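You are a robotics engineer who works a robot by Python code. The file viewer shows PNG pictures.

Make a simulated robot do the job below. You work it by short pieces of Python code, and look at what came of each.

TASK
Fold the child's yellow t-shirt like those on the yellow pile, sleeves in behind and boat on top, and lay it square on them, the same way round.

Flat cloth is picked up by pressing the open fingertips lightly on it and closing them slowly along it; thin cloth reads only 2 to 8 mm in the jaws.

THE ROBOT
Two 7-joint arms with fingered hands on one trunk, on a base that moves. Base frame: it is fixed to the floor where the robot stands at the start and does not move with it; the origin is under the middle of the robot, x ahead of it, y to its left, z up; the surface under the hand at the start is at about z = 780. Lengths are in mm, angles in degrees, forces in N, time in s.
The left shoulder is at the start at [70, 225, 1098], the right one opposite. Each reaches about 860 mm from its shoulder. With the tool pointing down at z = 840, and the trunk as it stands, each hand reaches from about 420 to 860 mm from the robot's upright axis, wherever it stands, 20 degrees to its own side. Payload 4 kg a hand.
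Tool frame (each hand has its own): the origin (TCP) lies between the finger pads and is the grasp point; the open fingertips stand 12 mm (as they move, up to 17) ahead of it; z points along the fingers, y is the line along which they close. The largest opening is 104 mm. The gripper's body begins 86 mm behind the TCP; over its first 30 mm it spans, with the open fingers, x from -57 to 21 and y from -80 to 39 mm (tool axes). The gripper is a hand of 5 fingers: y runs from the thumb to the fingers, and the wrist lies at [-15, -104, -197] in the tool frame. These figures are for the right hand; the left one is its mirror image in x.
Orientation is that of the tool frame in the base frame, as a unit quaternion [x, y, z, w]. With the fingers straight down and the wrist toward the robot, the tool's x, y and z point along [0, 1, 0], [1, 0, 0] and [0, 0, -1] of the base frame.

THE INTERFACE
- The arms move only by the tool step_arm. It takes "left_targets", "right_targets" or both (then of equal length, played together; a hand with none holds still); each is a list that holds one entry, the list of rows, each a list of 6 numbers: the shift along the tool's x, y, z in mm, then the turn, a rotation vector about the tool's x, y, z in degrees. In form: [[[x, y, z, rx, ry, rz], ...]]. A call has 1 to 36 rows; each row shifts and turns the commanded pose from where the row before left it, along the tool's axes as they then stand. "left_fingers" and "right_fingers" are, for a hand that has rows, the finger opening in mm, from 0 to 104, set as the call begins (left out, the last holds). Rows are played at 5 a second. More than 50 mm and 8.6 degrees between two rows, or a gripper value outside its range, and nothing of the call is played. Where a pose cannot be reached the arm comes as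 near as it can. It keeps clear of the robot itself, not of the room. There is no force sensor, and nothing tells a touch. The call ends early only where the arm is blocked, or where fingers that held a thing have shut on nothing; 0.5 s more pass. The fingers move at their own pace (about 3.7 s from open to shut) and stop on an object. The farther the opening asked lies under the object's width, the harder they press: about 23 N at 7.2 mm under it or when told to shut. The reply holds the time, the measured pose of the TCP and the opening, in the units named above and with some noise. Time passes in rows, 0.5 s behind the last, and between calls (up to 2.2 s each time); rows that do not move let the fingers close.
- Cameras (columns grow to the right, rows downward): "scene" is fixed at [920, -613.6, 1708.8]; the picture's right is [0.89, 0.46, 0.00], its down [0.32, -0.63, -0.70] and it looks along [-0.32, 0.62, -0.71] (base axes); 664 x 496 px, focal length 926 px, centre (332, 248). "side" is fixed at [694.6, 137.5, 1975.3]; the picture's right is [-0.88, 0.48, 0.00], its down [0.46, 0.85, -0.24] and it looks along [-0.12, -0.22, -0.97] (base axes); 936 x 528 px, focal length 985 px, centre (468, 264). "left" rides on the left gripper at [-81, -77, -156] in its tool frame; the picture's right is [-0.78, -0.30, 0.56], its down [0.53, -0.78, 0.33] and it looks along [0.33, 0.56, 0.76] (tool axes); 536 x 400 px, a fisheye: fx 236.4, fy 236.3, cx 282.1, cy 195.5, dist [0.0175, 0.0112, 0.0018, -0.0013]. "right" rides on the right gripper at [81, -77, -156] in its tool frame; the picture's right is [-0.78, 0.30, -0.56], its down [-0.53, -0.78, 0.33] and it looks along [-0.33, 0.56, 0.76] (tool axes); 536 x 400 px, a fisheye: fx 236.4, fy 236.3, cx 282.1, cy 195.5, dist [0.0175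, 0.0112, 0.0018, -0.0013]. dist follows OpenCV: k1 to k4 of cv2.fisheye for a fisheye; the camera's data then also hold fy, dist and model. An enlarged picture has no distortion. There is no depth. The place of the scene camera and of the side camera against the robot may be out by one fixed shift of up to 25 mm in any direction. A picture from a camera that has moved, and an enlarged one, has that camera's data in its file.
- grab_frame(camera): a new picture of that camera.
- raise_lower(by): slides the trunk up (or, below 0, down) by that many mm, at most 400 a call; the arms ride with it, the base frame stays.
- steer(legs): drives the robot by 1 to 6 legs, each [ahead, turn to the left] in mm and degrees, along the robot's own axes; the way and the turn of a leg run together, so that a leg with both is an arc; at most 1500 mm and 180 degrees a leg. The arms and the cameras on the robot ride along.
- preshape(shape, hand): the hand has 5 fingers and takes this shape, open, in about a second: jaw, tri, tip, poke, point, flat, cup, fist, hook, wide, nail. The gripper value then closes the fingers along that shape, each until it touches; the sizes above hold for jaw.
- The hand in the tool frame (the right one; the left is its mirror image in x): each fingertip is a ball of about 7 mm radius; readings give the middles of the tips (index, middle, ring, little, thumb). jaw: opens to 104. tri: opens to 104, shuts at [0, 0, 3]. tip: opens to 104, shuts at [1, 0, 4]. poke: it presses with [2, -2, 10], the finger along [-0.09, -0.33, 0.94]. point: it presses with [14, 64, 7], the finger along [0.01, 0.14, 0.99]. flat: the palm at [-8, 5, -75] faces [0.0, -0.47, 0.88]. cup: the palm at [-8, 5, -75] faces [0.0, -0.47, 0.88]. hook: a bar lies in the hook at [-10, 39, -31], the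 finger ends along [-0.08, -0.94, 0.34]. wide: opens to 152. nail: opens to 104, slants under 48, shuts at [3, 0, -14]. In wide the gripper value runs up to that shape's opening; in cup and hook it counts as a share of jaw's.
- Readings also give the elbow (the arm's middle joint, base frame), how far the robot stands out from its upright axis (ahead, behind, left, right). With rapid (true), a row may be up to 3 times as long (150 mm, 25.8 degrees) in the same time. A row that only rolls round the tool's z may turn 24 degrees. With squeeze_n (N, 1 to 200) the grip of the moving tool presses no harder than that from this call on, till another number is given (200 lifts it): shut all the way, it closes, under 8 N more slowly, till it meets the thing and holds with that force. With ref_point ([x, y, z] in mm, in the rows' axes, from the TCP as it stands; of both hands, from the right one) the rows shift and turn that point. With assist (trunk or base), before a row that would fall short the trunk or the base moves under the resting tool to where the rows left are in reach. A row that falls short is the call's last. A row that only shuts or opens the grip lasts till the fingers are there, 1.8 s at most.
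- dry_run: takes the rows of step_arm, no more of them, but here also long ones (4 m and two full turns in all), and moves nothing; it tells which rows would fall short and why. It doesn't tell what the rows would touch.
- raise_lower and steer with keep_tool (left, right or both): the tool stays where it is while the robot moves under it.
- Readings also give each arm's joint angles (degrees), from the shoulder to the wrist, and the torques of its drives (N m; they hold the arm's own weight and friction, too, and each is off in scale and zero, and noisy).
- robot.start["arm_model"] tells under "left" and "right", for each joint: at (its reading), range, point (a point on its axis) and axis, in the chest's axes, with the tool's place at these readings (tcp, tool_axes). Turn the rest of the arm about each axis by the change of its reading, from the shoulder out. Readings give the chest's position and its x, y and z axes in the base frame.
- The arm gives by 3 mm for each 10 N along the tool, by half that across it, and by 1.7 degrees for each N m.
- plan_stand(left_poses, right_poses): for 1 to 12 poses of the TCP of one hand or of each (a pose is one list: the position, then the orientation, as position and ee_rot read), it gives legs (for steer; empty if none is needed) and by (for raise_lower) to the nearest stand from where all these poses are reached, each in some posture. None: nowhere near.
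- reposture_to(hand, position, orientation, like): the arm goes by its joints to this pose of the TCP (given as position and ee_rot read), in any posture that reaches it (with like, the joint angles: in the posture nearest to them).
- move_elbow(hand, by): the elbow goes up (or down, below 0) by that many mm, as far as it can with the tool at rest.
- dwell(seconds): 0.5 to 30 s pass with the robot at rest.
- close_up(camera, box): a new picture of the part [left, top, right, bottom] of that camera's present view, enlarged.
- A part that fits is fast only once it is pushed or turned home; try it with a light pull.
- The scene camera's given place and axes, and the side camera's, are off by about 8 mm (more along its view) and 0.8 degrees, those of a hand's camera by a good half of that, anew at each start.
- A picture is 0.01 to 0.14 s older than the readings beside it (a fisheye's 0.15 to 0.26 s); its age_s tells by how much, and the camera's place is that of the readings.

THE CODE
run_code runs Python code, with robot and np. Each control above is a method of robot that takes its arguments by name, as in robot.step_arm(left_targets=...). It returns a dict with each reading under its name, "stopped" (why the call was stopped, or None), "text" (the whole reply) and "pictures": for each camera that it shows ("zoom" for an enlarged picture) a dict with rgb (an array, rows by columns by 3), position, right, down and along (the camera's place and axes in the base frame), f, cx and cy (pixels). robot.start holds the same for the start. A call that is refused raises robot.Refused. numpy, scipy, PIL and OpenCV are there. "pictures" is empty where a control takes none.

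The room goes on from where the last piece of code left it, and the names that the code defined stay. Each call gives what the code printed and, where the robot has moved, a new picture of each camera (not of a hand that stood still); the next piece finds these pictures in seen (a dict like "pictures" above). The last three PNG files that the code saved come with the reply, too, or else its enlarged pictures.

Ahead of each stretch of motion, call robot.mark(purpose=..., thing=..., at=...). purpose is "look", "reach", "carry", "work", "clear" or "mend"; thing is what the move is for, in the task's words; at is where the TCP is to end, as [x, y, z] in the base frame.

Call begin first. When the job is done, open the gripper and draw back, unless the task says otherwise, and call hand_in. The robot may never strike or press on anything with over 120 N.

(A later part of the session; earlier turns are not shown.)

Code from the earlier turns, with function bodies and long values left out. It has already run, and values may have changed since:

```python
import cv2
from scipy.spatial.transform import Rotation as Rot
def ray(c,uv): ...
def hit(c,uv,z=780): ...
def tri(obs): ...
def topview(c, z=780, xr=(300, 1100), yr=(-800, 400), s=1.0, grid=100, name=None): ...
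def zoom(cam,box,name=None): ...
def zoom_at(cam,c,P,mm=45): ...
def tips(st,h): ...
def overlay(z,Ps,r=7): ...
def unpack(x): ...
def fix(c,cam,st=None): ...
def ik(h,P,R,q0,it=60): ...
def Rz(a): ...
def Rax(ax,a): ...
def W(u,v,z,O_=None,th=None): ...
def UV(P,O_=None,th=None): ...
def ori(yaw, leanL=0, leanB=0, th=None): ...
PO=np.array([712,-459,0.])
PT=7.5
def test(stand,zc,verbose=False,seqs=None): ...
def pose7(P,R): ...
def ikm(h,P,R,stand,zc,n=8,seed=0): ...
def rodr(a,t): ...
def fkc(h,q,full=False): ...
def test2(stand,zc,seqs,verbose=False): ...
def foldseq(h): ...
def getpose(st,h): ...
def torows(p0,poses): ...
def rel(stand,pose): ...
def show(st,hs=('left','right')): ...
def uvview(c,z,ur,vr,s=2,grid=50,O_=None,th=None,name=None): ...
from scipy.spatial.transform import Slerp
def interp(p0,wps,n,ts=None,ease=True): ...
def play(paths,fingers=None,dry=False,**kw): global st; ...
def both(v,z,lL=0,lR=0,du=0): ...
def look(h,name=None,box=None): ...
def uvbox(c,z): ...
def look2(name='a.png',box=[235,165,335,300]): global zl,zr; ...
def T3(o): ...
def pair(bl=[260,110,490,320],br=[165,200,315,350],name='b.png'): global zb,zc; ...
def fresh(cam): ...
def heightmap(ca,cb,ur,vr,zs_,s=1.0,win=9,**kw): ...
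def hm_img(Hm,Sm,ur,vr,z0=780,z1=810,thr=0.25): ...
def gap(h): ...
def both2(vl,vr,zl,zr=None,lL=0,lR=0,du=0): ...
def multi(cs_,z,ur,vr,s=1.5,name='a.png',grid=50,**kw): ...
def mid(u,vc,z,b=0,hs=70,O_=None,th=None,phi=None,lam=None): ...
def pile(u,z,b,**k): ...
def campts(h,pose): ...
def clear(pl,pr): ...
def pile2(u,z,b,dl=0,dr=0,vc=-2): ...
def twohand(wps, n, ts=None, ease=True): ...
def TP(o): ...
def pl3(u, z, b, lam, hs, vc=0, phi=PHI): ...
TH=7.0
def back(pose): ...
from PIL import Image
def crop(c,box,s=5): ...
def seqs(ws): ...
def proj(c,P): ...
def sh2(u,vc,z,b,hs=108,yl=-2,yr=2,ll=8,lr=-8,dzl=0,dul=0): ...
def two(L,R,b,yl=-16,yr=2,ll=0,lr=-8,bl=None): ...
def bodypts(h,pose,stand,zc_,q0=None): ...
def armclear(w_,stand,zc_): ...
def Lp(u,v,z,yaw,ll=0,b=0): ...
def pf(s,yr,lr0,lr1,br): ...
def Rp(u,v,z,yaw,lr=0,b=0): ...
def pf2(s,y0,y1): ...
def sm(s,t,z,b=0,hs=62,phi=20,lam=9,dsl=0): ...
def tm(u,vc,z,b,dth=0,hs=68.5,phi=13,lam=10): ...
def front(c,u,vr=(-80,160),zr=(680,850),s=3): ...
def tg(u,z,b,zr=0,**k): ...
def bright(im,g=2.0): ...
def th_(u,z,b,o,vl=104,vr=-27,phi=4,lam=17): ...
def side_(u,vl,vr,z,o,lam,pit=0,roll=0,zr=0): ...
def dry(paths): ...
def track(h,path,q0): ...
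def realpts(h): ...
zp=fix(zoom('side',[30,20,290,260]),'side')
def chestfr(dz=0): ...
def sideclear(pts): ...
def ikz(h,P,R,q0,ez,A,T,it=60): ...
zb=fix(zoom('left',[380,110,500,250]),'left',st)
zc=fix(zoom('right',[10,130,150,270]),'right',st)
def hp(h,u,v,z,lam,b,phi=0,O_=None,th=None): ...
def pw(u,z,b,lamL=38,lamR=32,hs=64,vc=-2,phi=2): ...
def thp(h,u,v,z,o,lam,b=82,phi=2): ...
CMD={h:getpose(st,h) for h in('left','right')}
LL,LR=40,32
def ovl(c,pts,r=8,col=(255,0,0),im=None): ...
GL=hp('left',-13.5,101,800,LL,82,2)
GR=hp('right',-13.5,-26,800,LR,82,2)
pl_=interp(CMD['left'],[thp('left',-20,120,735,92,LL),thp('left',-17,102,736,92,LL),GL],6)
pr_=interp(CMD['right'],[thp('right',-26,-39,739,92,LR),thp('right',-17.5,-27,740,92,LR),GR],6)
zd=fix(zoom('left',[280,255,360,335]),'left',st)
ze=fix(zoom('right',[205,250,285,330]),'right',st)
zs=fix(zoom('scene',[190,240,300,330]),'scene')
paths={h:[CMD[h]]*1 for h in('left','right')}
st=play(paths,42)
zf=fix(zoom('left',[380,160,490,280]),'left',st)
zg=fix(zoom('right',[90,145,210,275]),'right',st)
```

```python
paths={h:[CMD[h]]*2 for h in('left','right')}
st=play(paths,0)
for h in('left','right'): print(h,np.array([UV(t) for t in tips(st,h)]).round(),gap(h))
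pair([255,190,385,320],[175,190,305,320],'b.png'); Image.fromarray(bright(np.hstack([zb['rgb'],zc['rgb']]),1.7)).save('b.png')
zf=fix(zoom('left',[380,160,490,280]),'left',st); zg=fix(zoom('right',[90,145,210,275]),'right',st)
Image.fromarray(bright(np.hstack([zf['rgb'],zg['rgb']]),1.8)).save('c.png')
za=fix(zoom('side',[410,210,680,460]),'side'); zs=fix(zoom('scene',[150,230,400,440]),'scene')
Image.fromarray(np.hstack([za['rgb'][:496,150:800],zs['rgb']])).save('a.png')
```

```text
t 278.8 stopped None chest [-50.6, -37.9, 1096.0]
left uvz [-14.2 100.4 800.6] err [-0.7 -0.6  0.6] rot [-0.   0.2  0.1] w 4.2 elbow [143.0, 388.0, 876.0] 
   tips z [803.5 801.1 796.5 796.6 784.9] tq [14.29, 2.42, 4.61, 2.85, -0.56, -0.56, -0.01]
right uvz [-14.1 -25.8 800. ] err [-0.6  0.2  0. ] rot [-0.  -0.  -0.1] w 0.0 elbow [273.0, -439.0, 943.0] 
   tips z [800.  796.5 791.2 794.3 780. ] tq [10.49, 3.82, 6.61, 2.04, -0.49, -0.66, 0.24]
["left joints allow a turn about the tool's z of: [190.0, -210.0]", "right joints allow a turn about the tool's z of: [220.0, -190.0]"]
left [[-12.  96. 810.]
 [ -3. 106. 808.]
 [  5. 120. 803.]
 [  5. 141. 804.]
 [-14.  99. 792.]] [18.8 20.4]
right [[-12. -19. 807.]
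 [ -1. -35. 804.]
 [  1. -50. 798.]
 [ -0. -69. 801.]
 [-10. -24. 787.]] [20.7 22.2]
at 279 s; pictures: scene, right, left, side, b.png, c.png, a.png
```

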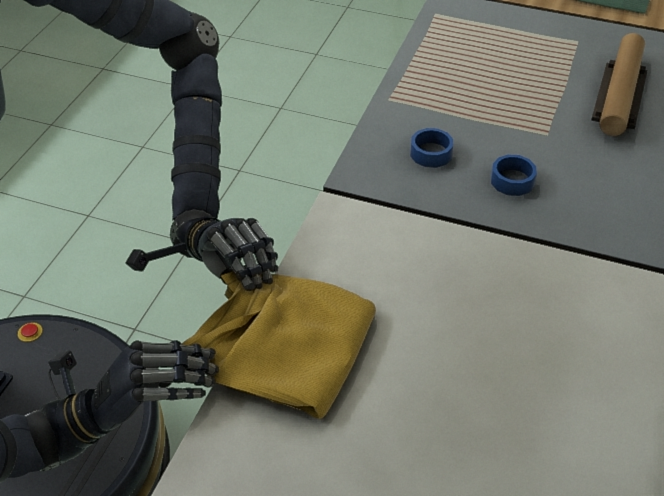

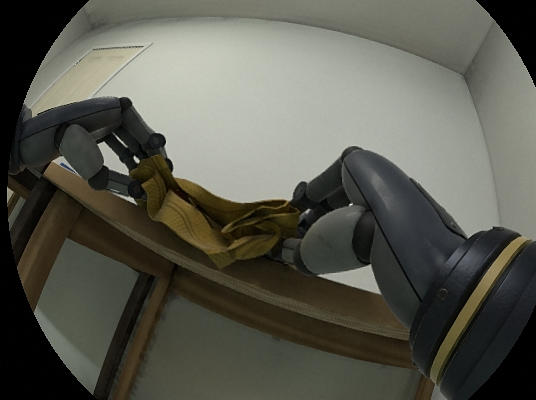

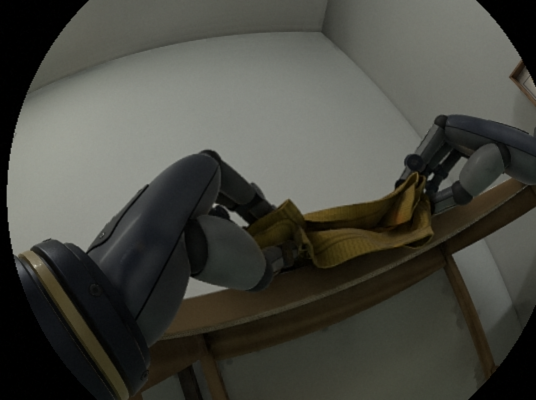

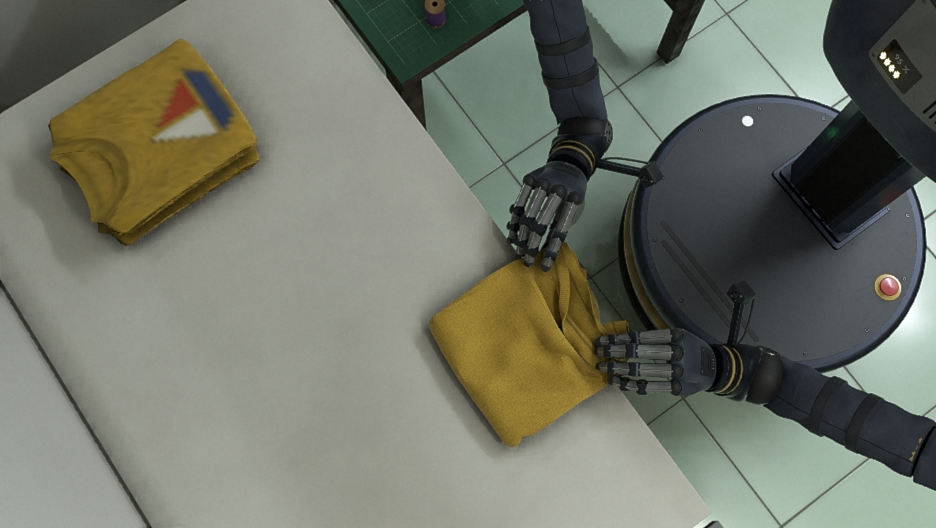

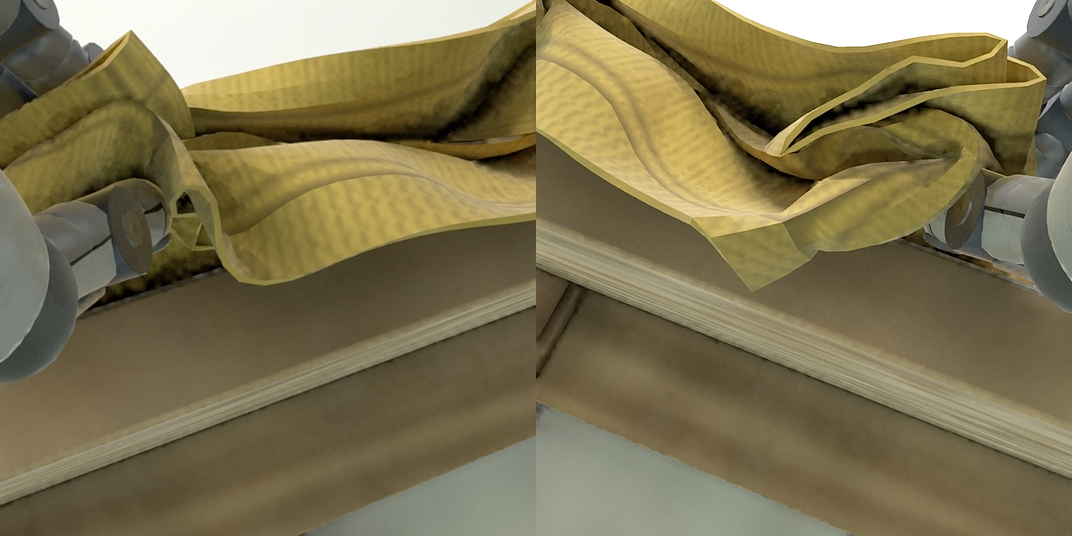

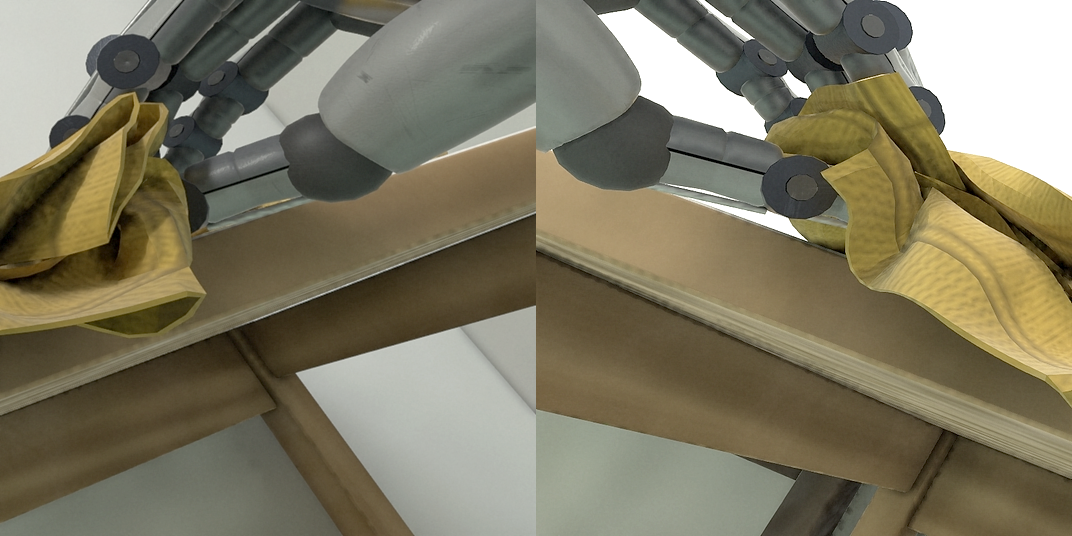

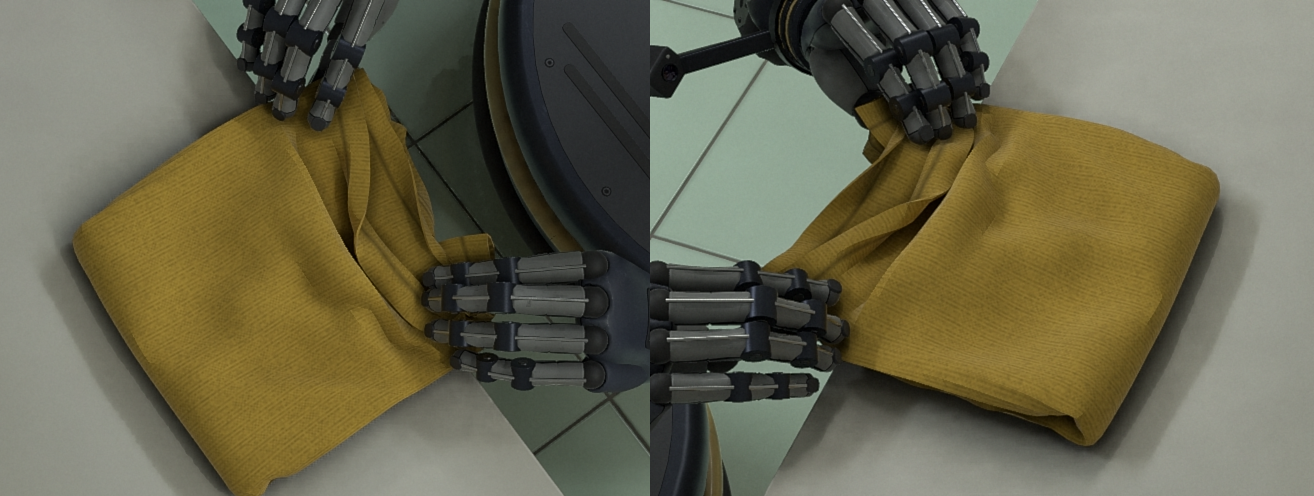

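```python
cs=fresh('side')
print('leg2 foot',hit(cs,(668,60),0),'leg1',hit(cs,(420,120),0),'edge',hit(cs,(403,84),780),hit(cs,(530,8),780))
HS=63.5
def pw(u,z,b,lamL=40,lamR=32,hs=HS,vc=-4,phi=2):
    return {'left':hp('left',u,vc+hs,z,lamL,b,phi,PO,PT),'right':hp('right',u,vc-hs,z,lamR,b,phi,PO,PT)}
ws=[pw(-10,1040,15),pw(-5,1005,15),pw(75,982,5),pw(132,925,-8),pw(157,864,-20),pw(175,900,-5,hs=110)]
for v_ in(33,0,-30):
  p=W(-171,v_,0)
  for hd in(-22,-15,-8):
    for zc_ in(1060,1110,1160):
      S=(p[0],p[1],hd); r=test2(S,zc_,seqs(ws)); print(np.round(S),zc_,r,armclear(ws[0],S,zc_)[3])
```

```text
leg2 foot [-149.5 -501.2    0. ] leg1 [ 388.6 -634.4    0. ] edge [ 503.7 -384.1  780. ] [ 305.1 -400.6  780. ]
[303. -48. -22.] 1060 {'left': [13, 10, 21, 31, 32, 35], 'right': [40, 43, 36, 30, -27, -37]} 284
[303. -48. -22.] 1110 {'left': [9, 8, 22, 30, 32, 38], 'right': [45, 48, 40, 34, -30, -38]} 284
[303. -48. -22.] 1160 {'left': [8, 11, 24, 30, 31, 38], 'right': [48, 48, 44, 35, -37, -44]} 283
[303. -48. -15.] 1060 {'left': [11, 11, 18, 22, 23, 30], 'right': [42, 41, 38, 31, 15, -10]} 279
[303. -48. -15.] 1110 {'left': [10, 10, 18, 22, 22, 30], 'right': [38, 37, 43, 35, 5, -13]} 280
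[303. -48. -15.] 1160 {'left': [10, 10, 18, 22, 22, 29], 'right': [35, 35, 47, 39, -9, -19]} 278
[303. -48.  -8.] 1060 {'left': [4, 4, 11, 14, 13, 21], 'right': [28, 25, 41, 32, 27, 27]} 269
[303. -48.  -8.] 1110 {'left': [3, 3, 11, 14, 13, 21], 'right': [23, 20, 47, 37, 30, 26]} 272
[303. -48.  -8.] 1160 {'left': [3, 4, 11, 13, 12, 21], 'right': [19, 15, 47, 41, 29, 19]} 269
[307. -81. -22.] 1060 {'left': [12, 9, 19, 30, 38, 34], 'right': [43, 47, 39, 33, 5, -12]} 259
[307. -81. -22.] 1110 {'left': [7, 5, 19, 32, 37, 37], 'right': [49, 49, 43, 37, -6, -15]} 259
[307. -81. -22.] 1160 {'left': [4, 7, 22, 35, 36, 42], 'right': [48, 49, 48, 40, -16, -21]} 259
[307. -81. -15.] 1060 {'left': [15, 12, 23, 27, 28, 35], 'right': [42, 41, 41, 34, 29, 29]} 259
[307. -81. -15.] 1110 {'left': [11, 10, 23, 27, 28, 35], 'right': [39, 38, 46, 38, 32, 28]} 259
[307. -81. -15.] 1160 {'left': [10, 12, 23, 27, 27, 35], 'right': [35, 35, 51, 42, 28, 22]} 259
[307. -81.  -8.] 1060 {'left': [9, 8, 16, 19, 19, 27], 'right': [29, 26, 45, 35, 30, 34]} 256
[307. -81.  -8.] 1110 {'left': [8, 8, 16, 19, 19, 27], 'right': [25, 23, 50, 40, 34, 38]} 257
[307. -81.  -8.] 1160 {'left': [8, 8, 16, 19, 18, 26], 'right': [21, 18, 48, 44, 37, 39]} 256
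[ 311. -111.  -22.] 1060 {'left': [11, 8, 17, 29, 37, 33], 'right': [45, 44, 42, 35, 29, 25]} 237
[ 311. -111.  -22.] 1110 {'left': [6, 3, 17, 31, 41, 37], 'right': [43, 43, 46, 39, 27, 23]} 237
[ 311. -111.  -22.] 1160 {'left': [2, 5, 20, 35, 41, 40], 'right': [42, 43, 50, 42, 19, 15]} 237
[ 311. -111.  -15.] 1060 {'left': [14, 11, 21, 32, 33, 36], 'right': [41, 40, 44, 36, 31, 36]} 237
[ 311. -111.  -15.] 1110 {'left': [9, 7, 22, 32, 33, 40], 'right': [38, 38, 49, 40, 34, 39]} 237
[ 311. -111.  -15.] 1160 {'left': [7, 9, 24, 32, 32, 39], 'right': [37, 37, 54, 44, 38, 38]} 237
[ 311. -111.   -8.] 1060 {'left': [13, 13, 20, 24, 24, 31], 'right': [30, 29, 48, 38, 32, 37]} 237
[ 311. -111.   -8.] 1110 {'left': [12, 12, 20, 24, 24, 31], 'right': [27, 26, 49, 43, 36, 41]} 237
[ 311. -111.   -8.] 1160 {'left': [11, 12, 20, 24, 23, 31], 'right': [24, 22, 50, 47, 40, 45]} 237
at 279 s; pictures: none, as the robot has not moved
```

```python
VC=37.5
def tw(u,z,b,vc=VC,dth=0,hs=HS,lamL=40,lamR=32,phi=2):
    O_=W(u,vc,0); return {'left':hp('left',0,hs,z,lamL,b,phi,O_,TH+dth),'right':hp('right',0,-hs,z,lamR,b,phi,O_,TH+dth)}
wl=[tw(-6,835,76),tw(22,895,58),tw(52,955,36),tw(60,1015,18)]
paths={h:interp(CMD[h],[w[h] for w in wl],20) for h in('left','right')}
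print(dry(paths))
stand=tuple(st['robot x, y, heading']); A,T=chestfr()
for h in('left','right'):
    q=np.array(st[h+'_joint angles']); 
    for i,(P,R) in enumerate(paths[h]):
        q,e,mg,pts=ik(h,A.T@(P-T),A.T@R,q,10); pts=pts@A.T+T
        if i%2: print(h,i,q.round(),round(e,1),pts[3].round(),round(sideclear(pts)) if h=='right' else '')
```

```text
every row is in reach
left 1 [  41.   37.  -93.   95. -103.  -63.  152.] 0.0 [147. 398. 887.] 
left 3 [ 43.  39. -92. 101. -97. -58. 149.] 0.0 [147. 409. 899.] 
left 5 [ 44.  42. -88. 108. -86. -51. 144.] 0.0 [145. 420. 911.] 
left 7 [ 46.  44. -83. 114. -69. -44. 136.] 0.0 [146. 428. 922.] 
left 9 [ 51.  45. -80. 118. -46. -40. 124.] 0.0 [157. 434. 941.] 
left 11 [ 59.  45. -80. 120. -22. -40. 115.] 0.0 [176. 439. 974.] 
left 13 [ 69.  45. -81. 120.  -1. -42. 108.] 0.0 [ 192.  442. 1011.] 
left 15 [ 77.  45. -82. 119.  17. -43. 103.] 0.0 [ 203.  442. 1044.] 
left 17 [ 83.  45. -82. 117.  31. -44.  99.] 0.0 [ 209.  441. 1068.] 
left 19 [ 86.  44. -82. 115.  40. -45.  96.] 0.0 [ 213.  439. 1083.] 
right 1 [  52.   47. -111.  100.  -94.  -78.  150.] 0.0 [ 258. -457.  945.] 86
right 3 [  52.   51. -106.  106.  -91.  -70.  149.] 0.0 [ 247. -474.  954.] 98
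right 5 [  53.   55. -100.  113.  -82.  -61.  146.] 0.0 [ 239. -489.  969.] 120
right 7 [ 55.  58. -94. 119. -69. -51. 140.] 0.0 [ 234. -501.  984.] 150
right 9 [ 59.  60. -89. 123. -48. -43. 131.] 0.0 [ 236. -507. 1003.] 186
right 11 [ 68.  61. -88. 125. -22. -39. 119.] 0.0 [ 245. -508. 1029.] 226
right 13 [ 79.  61. -90. 124.   3. -38. 108.] 0.0 [ 256. -506. 1060.] 267
right 15 [ 88.  60. -92. 122.  24. -38.  98.] 0.0 [ 263. -502. 1089.] 303
right 17 [ 95.  59. -93. 120.  40. -39.  91.] 0.0 [ 267. -498. 1110.] 324
right 19 [ 98.  58. -93. 118.  51. -41.  85.] 0.0 [ 270. -494. 1122.] 331
at 279 s; pictures: scene, side
```

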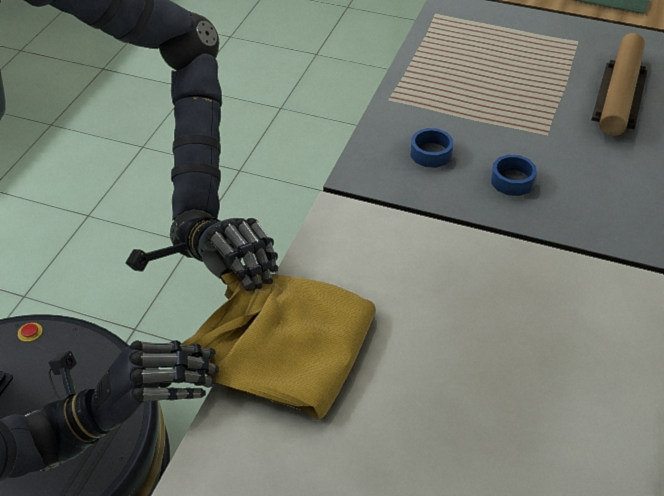

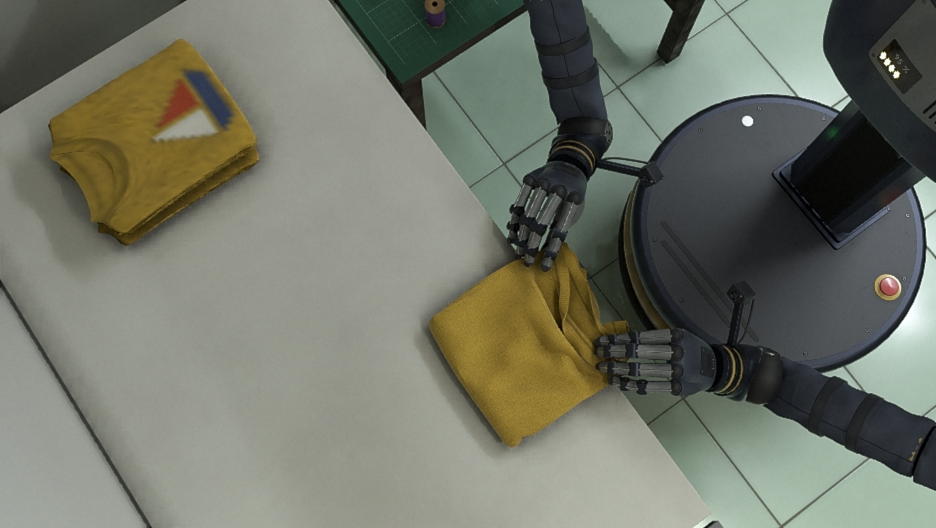

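```python
paths={h:interp(CMD[h],[w[h] for w in wl],22) for h in('left','right')}
robot.mark(purpose='carry',thing="child's yellow t-shirt",at=[float(x) for x in pw(157,864,-20)['left'][0]])
st=play(paths,0)
for h in('left','right'): print(h,gap(h),st[h+'_joint angles'])
zb=fix(zoom('left',[230,170,480,400]),'left',st); zc=fix(zoom('right',[90,170,340,400]),'right',st)
Image.fromarray(bright(np.hstack([zb['rgb'],zc['rgb']]),1.6)).save('b.png')
c=fresh('scene'); p=proj(c,W(60,38,930)); zs=fix(zoom('scene',[p[0]-130,p[1]-110,p[0]+130,p[1]+110]),'scene')
c=fresh('side'); p=proj(c,W(60,38,950)); za=fix(zoom('side',[p[0]-130,p[1]-130,p[0]+130,p[1]+130]),'side')
Image.fromarray(bright(np.hstack([za['rgb'][:496,150:800],zs['rgb']]),1.5)).save('a.png')
```

```text
t 284.2 stopped None chest [-50.4, -38.0, 1095.8]
left uvz [  58.9  100.7 1015.4] err [-1.1 -0.3  0.4] rot [-0.4 -0.1 -0. ] w 2.7 elbow [211.0, 440.0, 1115.0] 
   tips z [1009.7 1001.9  991.8  991.  1003.7] tq [19.92, 0.1, 7.2, -0.52, -1.06, 0.44, 0.0]
right uvz [  59.3  -26.  1015.1] err [-0.7 -0.   0.1] rot [-0.  -0.1 -0.2] w 0.0 elbow [259.0, -476.0, 1215.0] 
   tips z [1009.5  999.5  993.9  996.5  998.8] tq [11.56, -3.15, 8.73, -2.41, -0.55, 0.54, 0.3]
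["left joints allow a turn about the tool's z of: [360.0, -120.0]", "right joints allow a turn about the tool's z of: [160.0, -360.0]"]
left [19.3 19.3] [94.6, 44.5, -92.0, 115.9, 37.6, -41.6, 103.9]
right [20.2 21. ] [126.4, 51.5, -127.7, 118.1, 42.3, -27.3, 107.5]
at 284 s; pictures: scene, right, left, side, b.png, a.png
```

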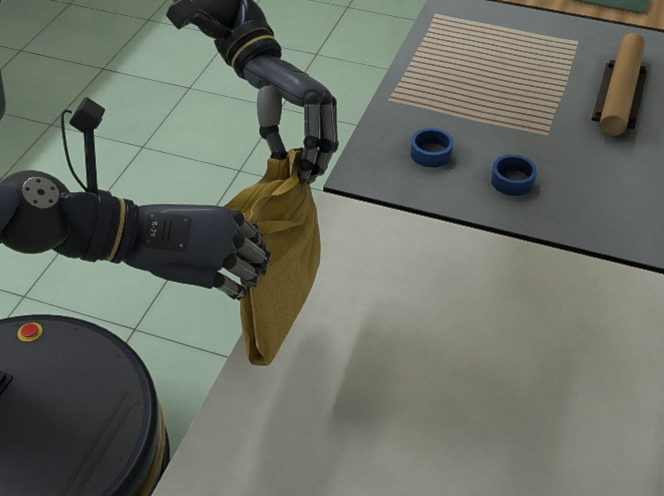

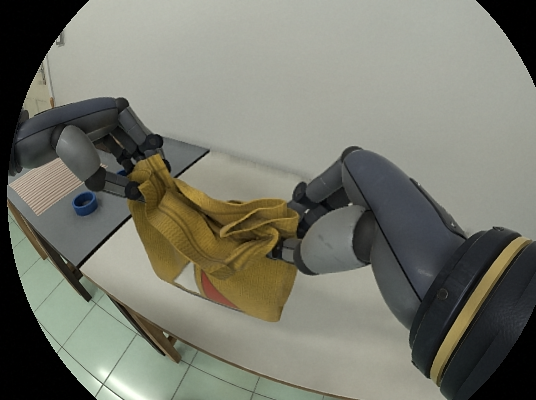

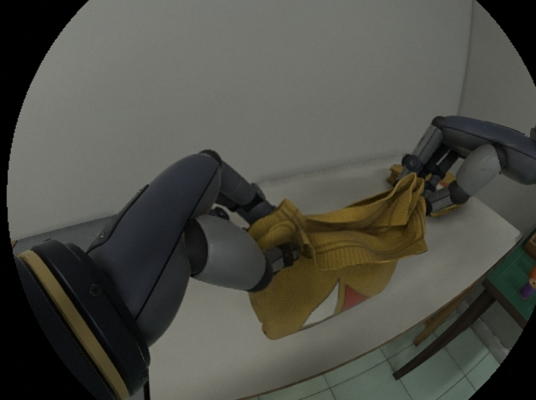

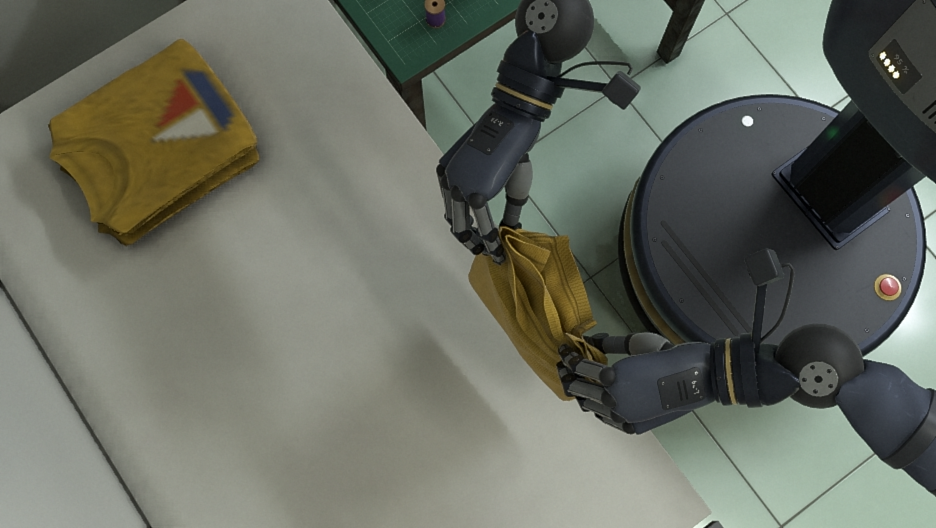

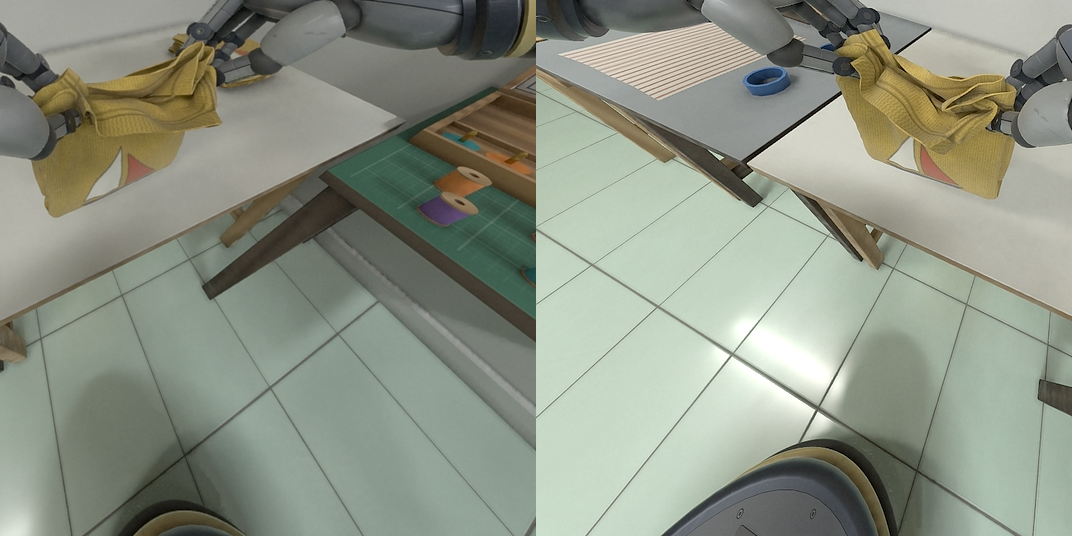

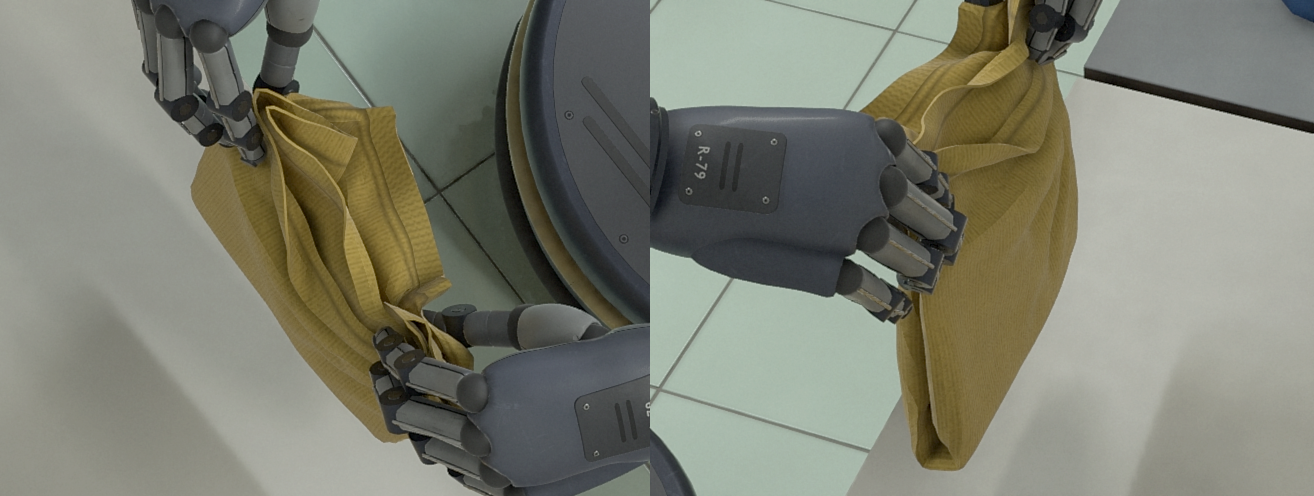

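```python
zb=fix(zoom('left',[240,170,440,350]),'left',st); zc=fix(zoom('right',[120,150,310,340]),'right',st)
Image.fromarray(bright(np.hstack([zb['rgb'],zc['rgb']]),1.5)).save('b.png')
Image.fromarray(np.hstack([front(fresh('left'),45,(-80,160),(820,1060),2.5),front(fresh('right'),45,(-80,160),(820,1060),2.5)])).save('c.png')
print(T3([(zs,(290,466))]+[(fresh('right'),(278,321))]))
```

```text
(array([ 63.6, -45.6, 854.1]), [4.2, 4.2])
at 284 s; pictures: b.png, c.png
```

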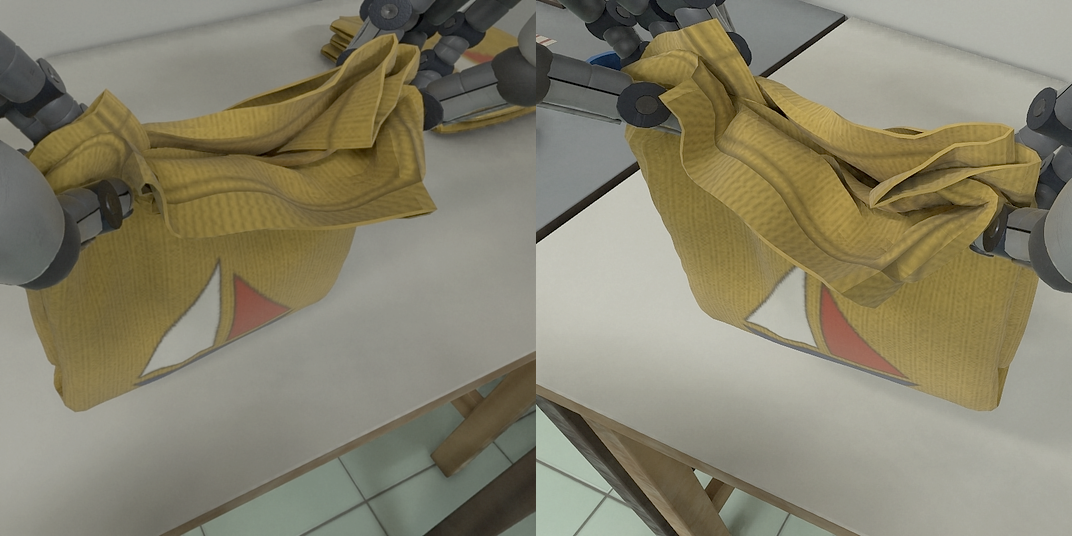

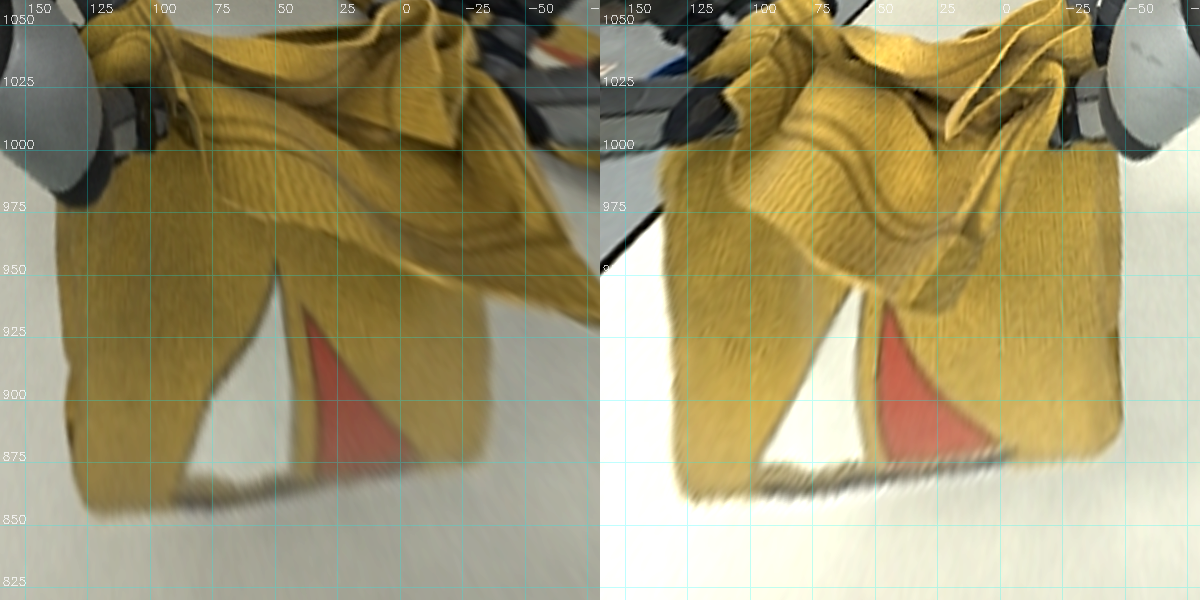

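```python
for n,o in [('white L',[(zb,(137,382)),(zc,(207,320))]),('red R',[(zb,(291,311)),(zc,(375,378))]),('red top',[(zb,(234,274)),(zc,(286,283))]),('white base R',[(zb,(215,346)),(zc,(281,348))]),('L corner',[(zb,(76,410)),(zc,(172,312))]),('R corner',[(zb,(322,302)),(zc,(452,409))]),('R collar tip',[(zb,(436,209)),(zc,(333,306))]),('L collar tip',[(zb,(150,188)),(zc,(125,98))])]:
    print(n,T3(o))
for n,p in [('white tip',(333,265)),('red top',(340,237)),('white L',(482,246)),('red R',(396,130)),('hull',(500,238)),('hull2',(440,112)),('tipL',(200,442)),('tipR',(110,300)),('corner L',(565,270)),('corner R',(400,41)),('sh L',(265,470)),('sh R',(112,220))]:
    print(n,UV(hit(zp,p,838),PO,PT))
```

```text
white L (array([ 38.2,  93.2, 884.6]), [1.4, 1.4])
red R (array([ 42.2,  -2.7, 886.8]), [1.5, 1.5])
red top (array([ 40.7,  43.1, 946.6]), [0.4, 0.4])
white base R (array([ 38.2,  48.2, 888.7]), [0.9, 0.9])
L corner (array([ 44.8, 125.4, 862.1]), [1.0, 1.0])
R corner (array([ 56.3, -45. , 851.1]), [2.9, 2.9])
R collar tip (array([   1.6,   -1.9, 1016.4]), [0.3, 0.3])
L collar tip (array([  30.8,   93.3, 1036.1]), [1.8, 1.8])
white tip [106.    6.4 838. ]
red top [ 94.2  -5.5 838. ]
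white L [ 33.3  45.3 838. ]
red R [ 35.  -42.1 838. ]
hull [ 22.7  47.1 838. ]
hull2 [  9.1 -36.9 838. ]
tipL [217.8  51.5 838. ]
tipR [216.2 -48.2 838. ]
corner L [  3.8  84.2 838. ]
corner R [  4.2 -87.5 838. ]
sh L [197.4  85.7 838. ]
sh R [191.6 -88.7 838. ]
at 284 s; pictures: none, as the robot has not moved
```

```python
S1=(307,-84,-15)
def pw(u,z,b,lamL=40,lamR=32,hs=HS,vc=-6.5,phi=2):
    return {'left':hp('left',u,vc+hs,z,lamL,b,phi,PO,PT),'right':hp('right',u,vc-hs,z,lamR,b,phi,PO,PT)}
stand=tuple(st['robot x, y, heading'])
def rel(w,S_from,S_to):
    B=Rz(S_to[2]-S_from[2]); return {h:(B@(P-np.array([S_from[0],S_from[1],0]))+np.array([S_to[0],S_to[1],0]),B@R) for h,(P,R) in w.items()}
cw=rel(pw(0,1030,8),S1,stand)
print({h:UV(cw[h][0]) for h in cw})
# both hands move as one rigid pair
def pairpath(w0,w1,n):
    c0=(w0['left'][0]+w0['right'][0])/2; c1=(w1['left'][0]+w1['right'][0])/2
    d0=w0['left'][0]-c0; d1=w1['left'][0]-c1; a0=np.arctan2(d0[1],d0[0]); a1=np.arctan2(d1[1],d1[0]); r0=np.hypot(*d0[:2]); r1=np.hypot(*d1[:2])
    s=np.arange(1,n+1)/n; s=0.3*s+0.7*(0.5-0.5*np.cos(np.pi*s)); out={'left':[],'right':[]}
    for t in s:
        a=a0+(a1-a0)*t; r=r0+(r1-r0)*t; d=np.array([r*np.cos(a),r*np.sin(a),d0[2]+(d1[2]-d0[2])*t]); c=c0+(c1-c0)*t
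        for h,sg in(('left',1),('right',-1)): out[h].append((c+sg*d,Slerp([0,1],Rot.from_matrix([w0[h][1],w1[h][1]]))(min(t,1)).as_matrix()))
    return out
paths=pairpath(CMD,cw,16); print(dry(paths))
A,T=chestfr()
for h in('left','right'):
    q=np.array(st[h+'_joint angles']); 
    for i,(P,R) in enumerate(paths[h]):
        q,e,mg,pts=ik(h,A.T@(P-T),A.T@R,q,10); pts=pts@A.T+T
        if i%5==0: print(h,i,q.round(),round(e,1),pts[3].round(),pts[5].round())
cl=fresh('left'); Image.fromarray(bright(cv2.resize(cl['rgb'],None,fx=2,fy=2))).save('a.png')
```

```text
{'left': array([ -51.6, -118.2, 1030. ]), 'right': array([  -2.5, -235.3, 1030. ])}
every row is in reach
left 0 [ 94.  44. -91. 116.  38. -43. 104.] 0.0 [ 215.  436. 1114.] [ 363.  163. 1116.]
left 5 [ 91.  30. -85. 119.  33. -65. 115.] 0.0 [ 265.  379. 1102.] [ 329.   76. 1127.]
left 10 [ 91.   8. -82. 114.  33. -90. 127.] 0.0 [ 315.  259. 1102.] [ 286.  -47. 1143.]
left 15 [ 93.  -6. -82. 105.  35. -98. 135.] 0.0 [ 321.  182. 1118.] [ 264. -122. 1153.]
right 0 [ 124.   54. -125.  118.   47.  -28.  101.] 0.0 [ 256. -484. 1204.] [ 409. -223. 1134.]
right 5 [ 119.   67. -115.  114.   88.  -28.   50.] 0.0 [ 213. -531. 1158.] [ 421. -301. 1147.]
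right 10 [106.  77. -97. 104. 121. -46.   6.] 0.0 [ 175. -557. 1119.] [ 441. -403. 1163.]
right 15 [ 99.  79. -88.  95. 130. -59.  -7.] 0.0 [ 166. -560. 1110.] [ 454. -460. 1171.]
at 284 s; pictures: scene, side, a.png
```

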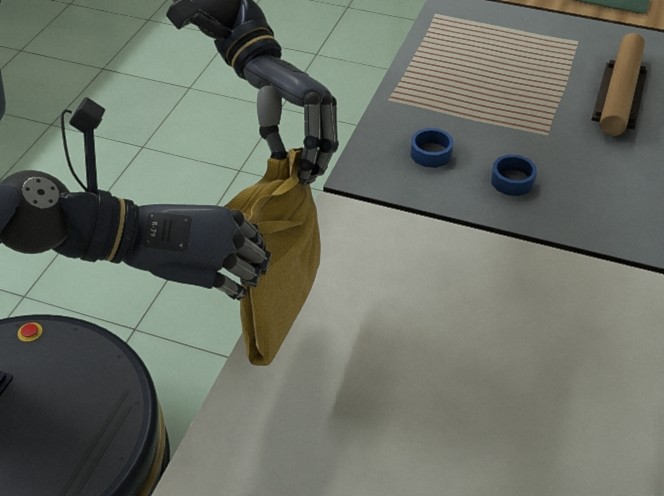

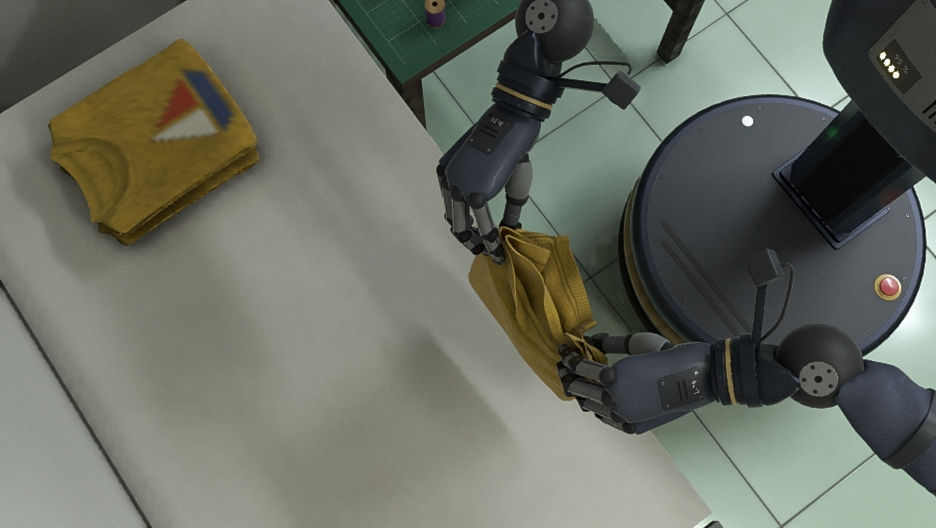

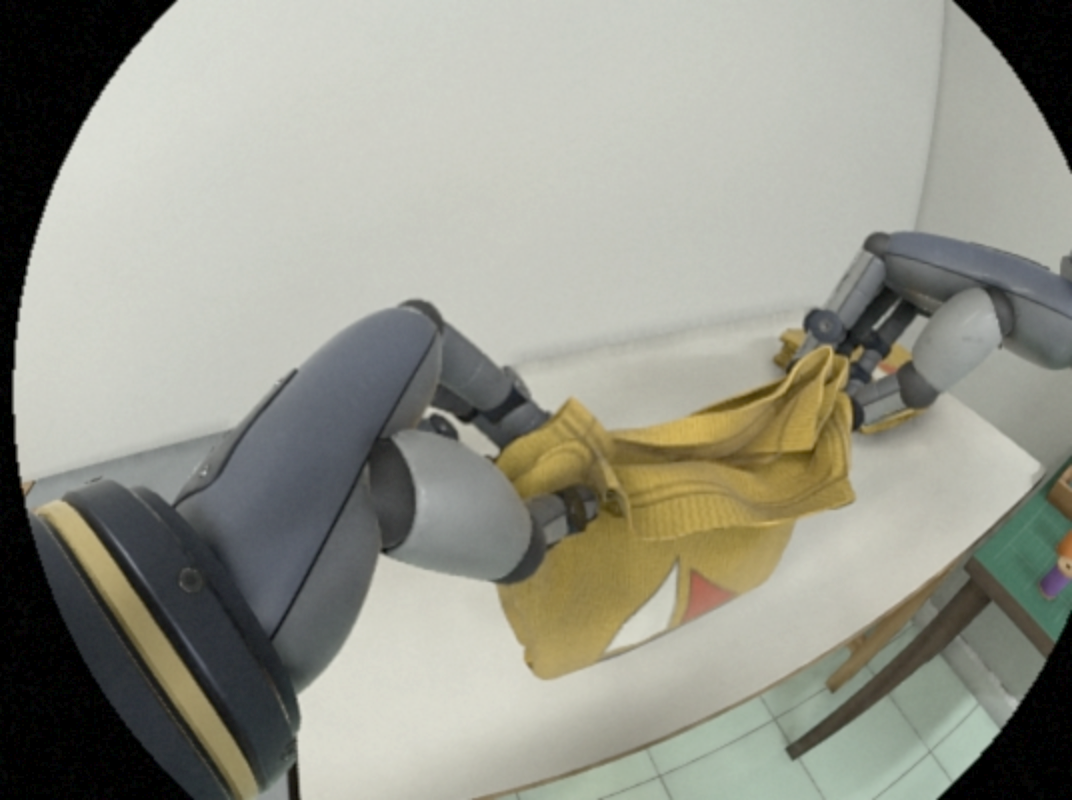

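```python
zw=fix(zoom('left',[420,180,536,390]),'left',st); Image.fromarray(bright(zw['rgb'],1.6)).save('a.png')
for p in[(473,333),(500,365)]: print(hit(cl,p,0))
print('table corner',hit(cl,(520,235),780),hit(cl,(472,200),780))
print('side cam table edge',hit(cs,(0,112),780),hit(cs,(185,0),780))
```

```text
[ 479.6 -960.6    0. ]
[ 236.1 -999.9    0. ]
table corner [ 554.6 -633.3  780. ] [ 740.4 -596.6  780. ]
side cam table edge [ 978.6 -597.3  780. ] [ 702.6 -629.6  780. ]
at 284 s; pictures: a.png
```

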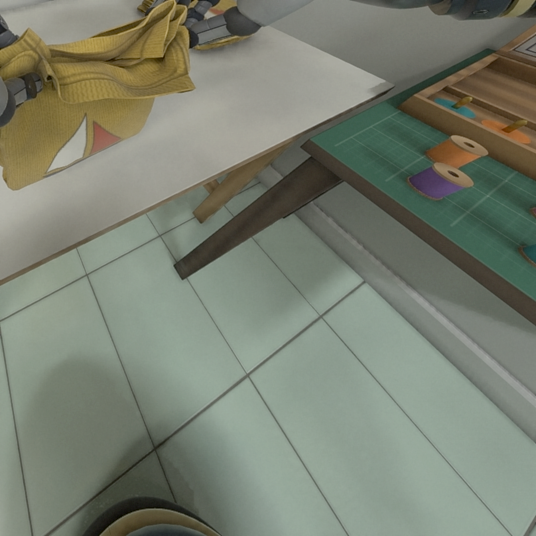

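```python
st=play(paths,0)
for h in('left','right'): print(h,gap(h),st[h+'_joint angles'],realpts(h)[[3,5]].round())
print(st['stands out'])
def simlegs(S,legs):
    x,y,t=S
    for d,a in legs:
        ar=np.radians(a); ch=d*(np.sinc(ar/2/np.pi)); m=np.radians(t)+ar/2; x+=ch*np.cos(m); y+=ch*np.sin(m); t+=a
    return np.array([x,y,t])
from scipy.optimize import fsolve
S0=st['robot x, y, heading']
sol=fsolve(lambda p: simlegs(S0,[[p[0],p[1]],[p[0],p[2]]])-np.array(S1),[180,-15,-7]); print(sol)
```

```text
t 287.9 stopped None chest [-50.4, -38.3, 1095.5]
left uvz [ -52.3 -118.8 1030.6] err [-0.7 -0.7  0.6] rot [-0.2 -0.3  0.2] w 2.7 elbow [315.0, 184.0, 1159.0] 
   tips z [1023.2 1015.5 1005.7 1004.7 1020.4] tq [18.21, 1.68, 6.36, -1.21, -1.61, -0.02, 0.0]
right uvz [  -3.4 -235.4 1029.5] err [-0.9 -0.1 -0.5] rot [-0.  -0.1  0.2] w 0.0 elbow [162.0, -561.0, 1130.0] 
   tips z [1022.8 1012.6 1007.7 1009.8 1015.2] tq [8.99, -5.36, 9.57, -1.32, 0.71, 0.95, 0.22]
["left joints allow a turn about the tool's z of: [270.0, -50.0]", "right joints allow a turn about the tool's z of: [170.0, -90.0]"]
left [19.3 19.3] [101.1, -5.2, -87.9, 105.3, 41.4, -93.5, 141.4] [[ 315.  184. 1159.]
 [ 262. -122. 1153.]]
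right [20.2 21. ] [119.5, 78.7, -111.3, 95.0, 134.7, -56.3, -9.6] [[ 162. -561. 1130.]
 [ 453. -461. 1171.]]
[580.0, 270.0, 310.0, 610.0]
[180.4 -17.7  -4.5]
at 288 s; pictures: scene, right, left, side
```

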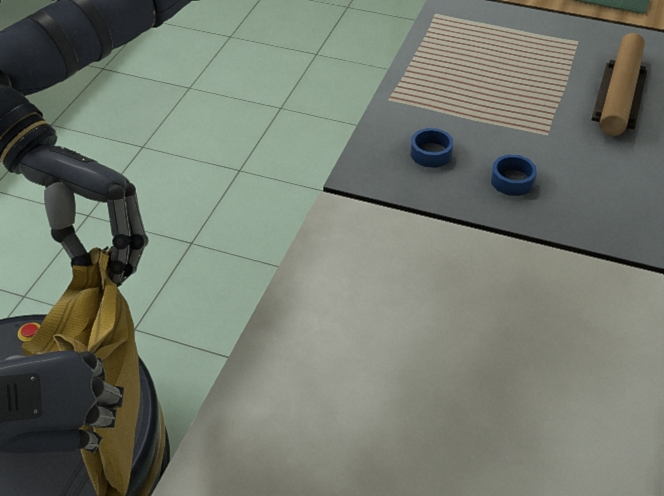

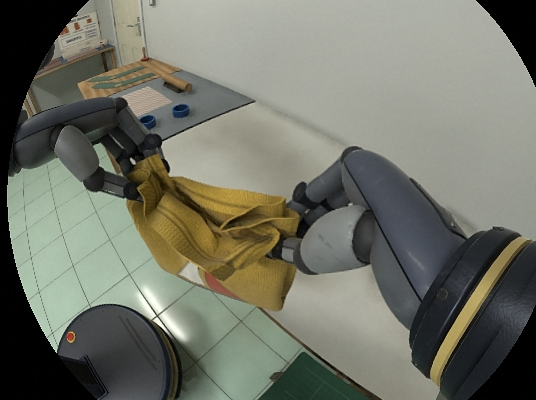

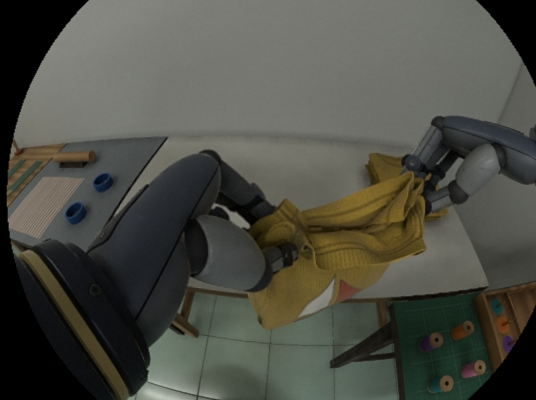

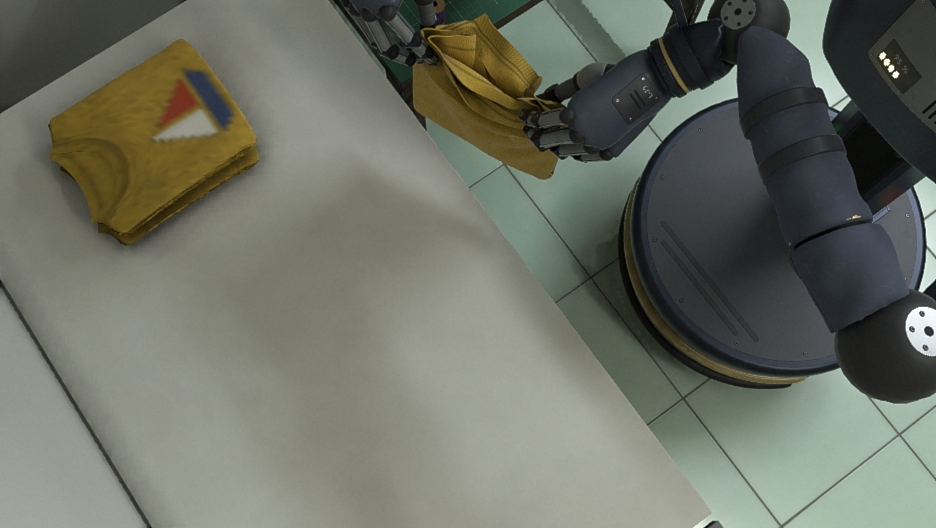

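```python
st=robot.steer(legs=[[180.4,-17.7],[180.4,-4.5]])
show(st); stand=tuple(st['robot x, y, heading']); CMD={h:getpose(st,h) for h in('left','right')}
for h in('left','right'): print(h,gap(h),UV(CMD[h][0],PO,PT),(Rot.from_matrix(pw(0,0,8)[h][1].T@CMD[h][1]).as_rotvec(degrees=True)))
zb=fix(zoom('left',[230,150,460,380]),'left',st); zc=fix(zoom('right',[100,150,340,390]),'right',st)
Image.fromarray(bright(np.hstack([zb['rgb'],zc['rgb']]),1.5)).save('b.png')
za=fix(zoom('side',[0,0,330,260]),'side'); Image.fromarray(bright(za['rgb'],1.5)).save('a.png')
```

```text
t 291.4 stopped None base [306.2, -84.9, -14.7] chest [307.7, -84.7, 1095.5]
left [706.9, -404.2, 1029.7] uv [ 186.5 -369.7 1029.7] w 2.7 q [101.0, -5.2, -87.9, 105.3, 41.3, -93.4, 141.4] elbow [729.0, -15.0, 1159.0]
right [724.2, -529.6, 1029.0] uv [ 188.4 -496.3 1029. ] w 0.0 q [119.4, 78.6, -111.2, 94.9, 134.7, -56.4, -9.6] elbow [308.0, -648.0, 1130.0]
left [19.  19.9] [   2.1   55.  1029.7] [-0.3 -0.2 -0. ]
right [18.1 17.1] [   2.9  -71.6 1029. ] [0.  0.  0.2]
at 292 s; pictures: scene, right, left, side, b.png, a.png
```

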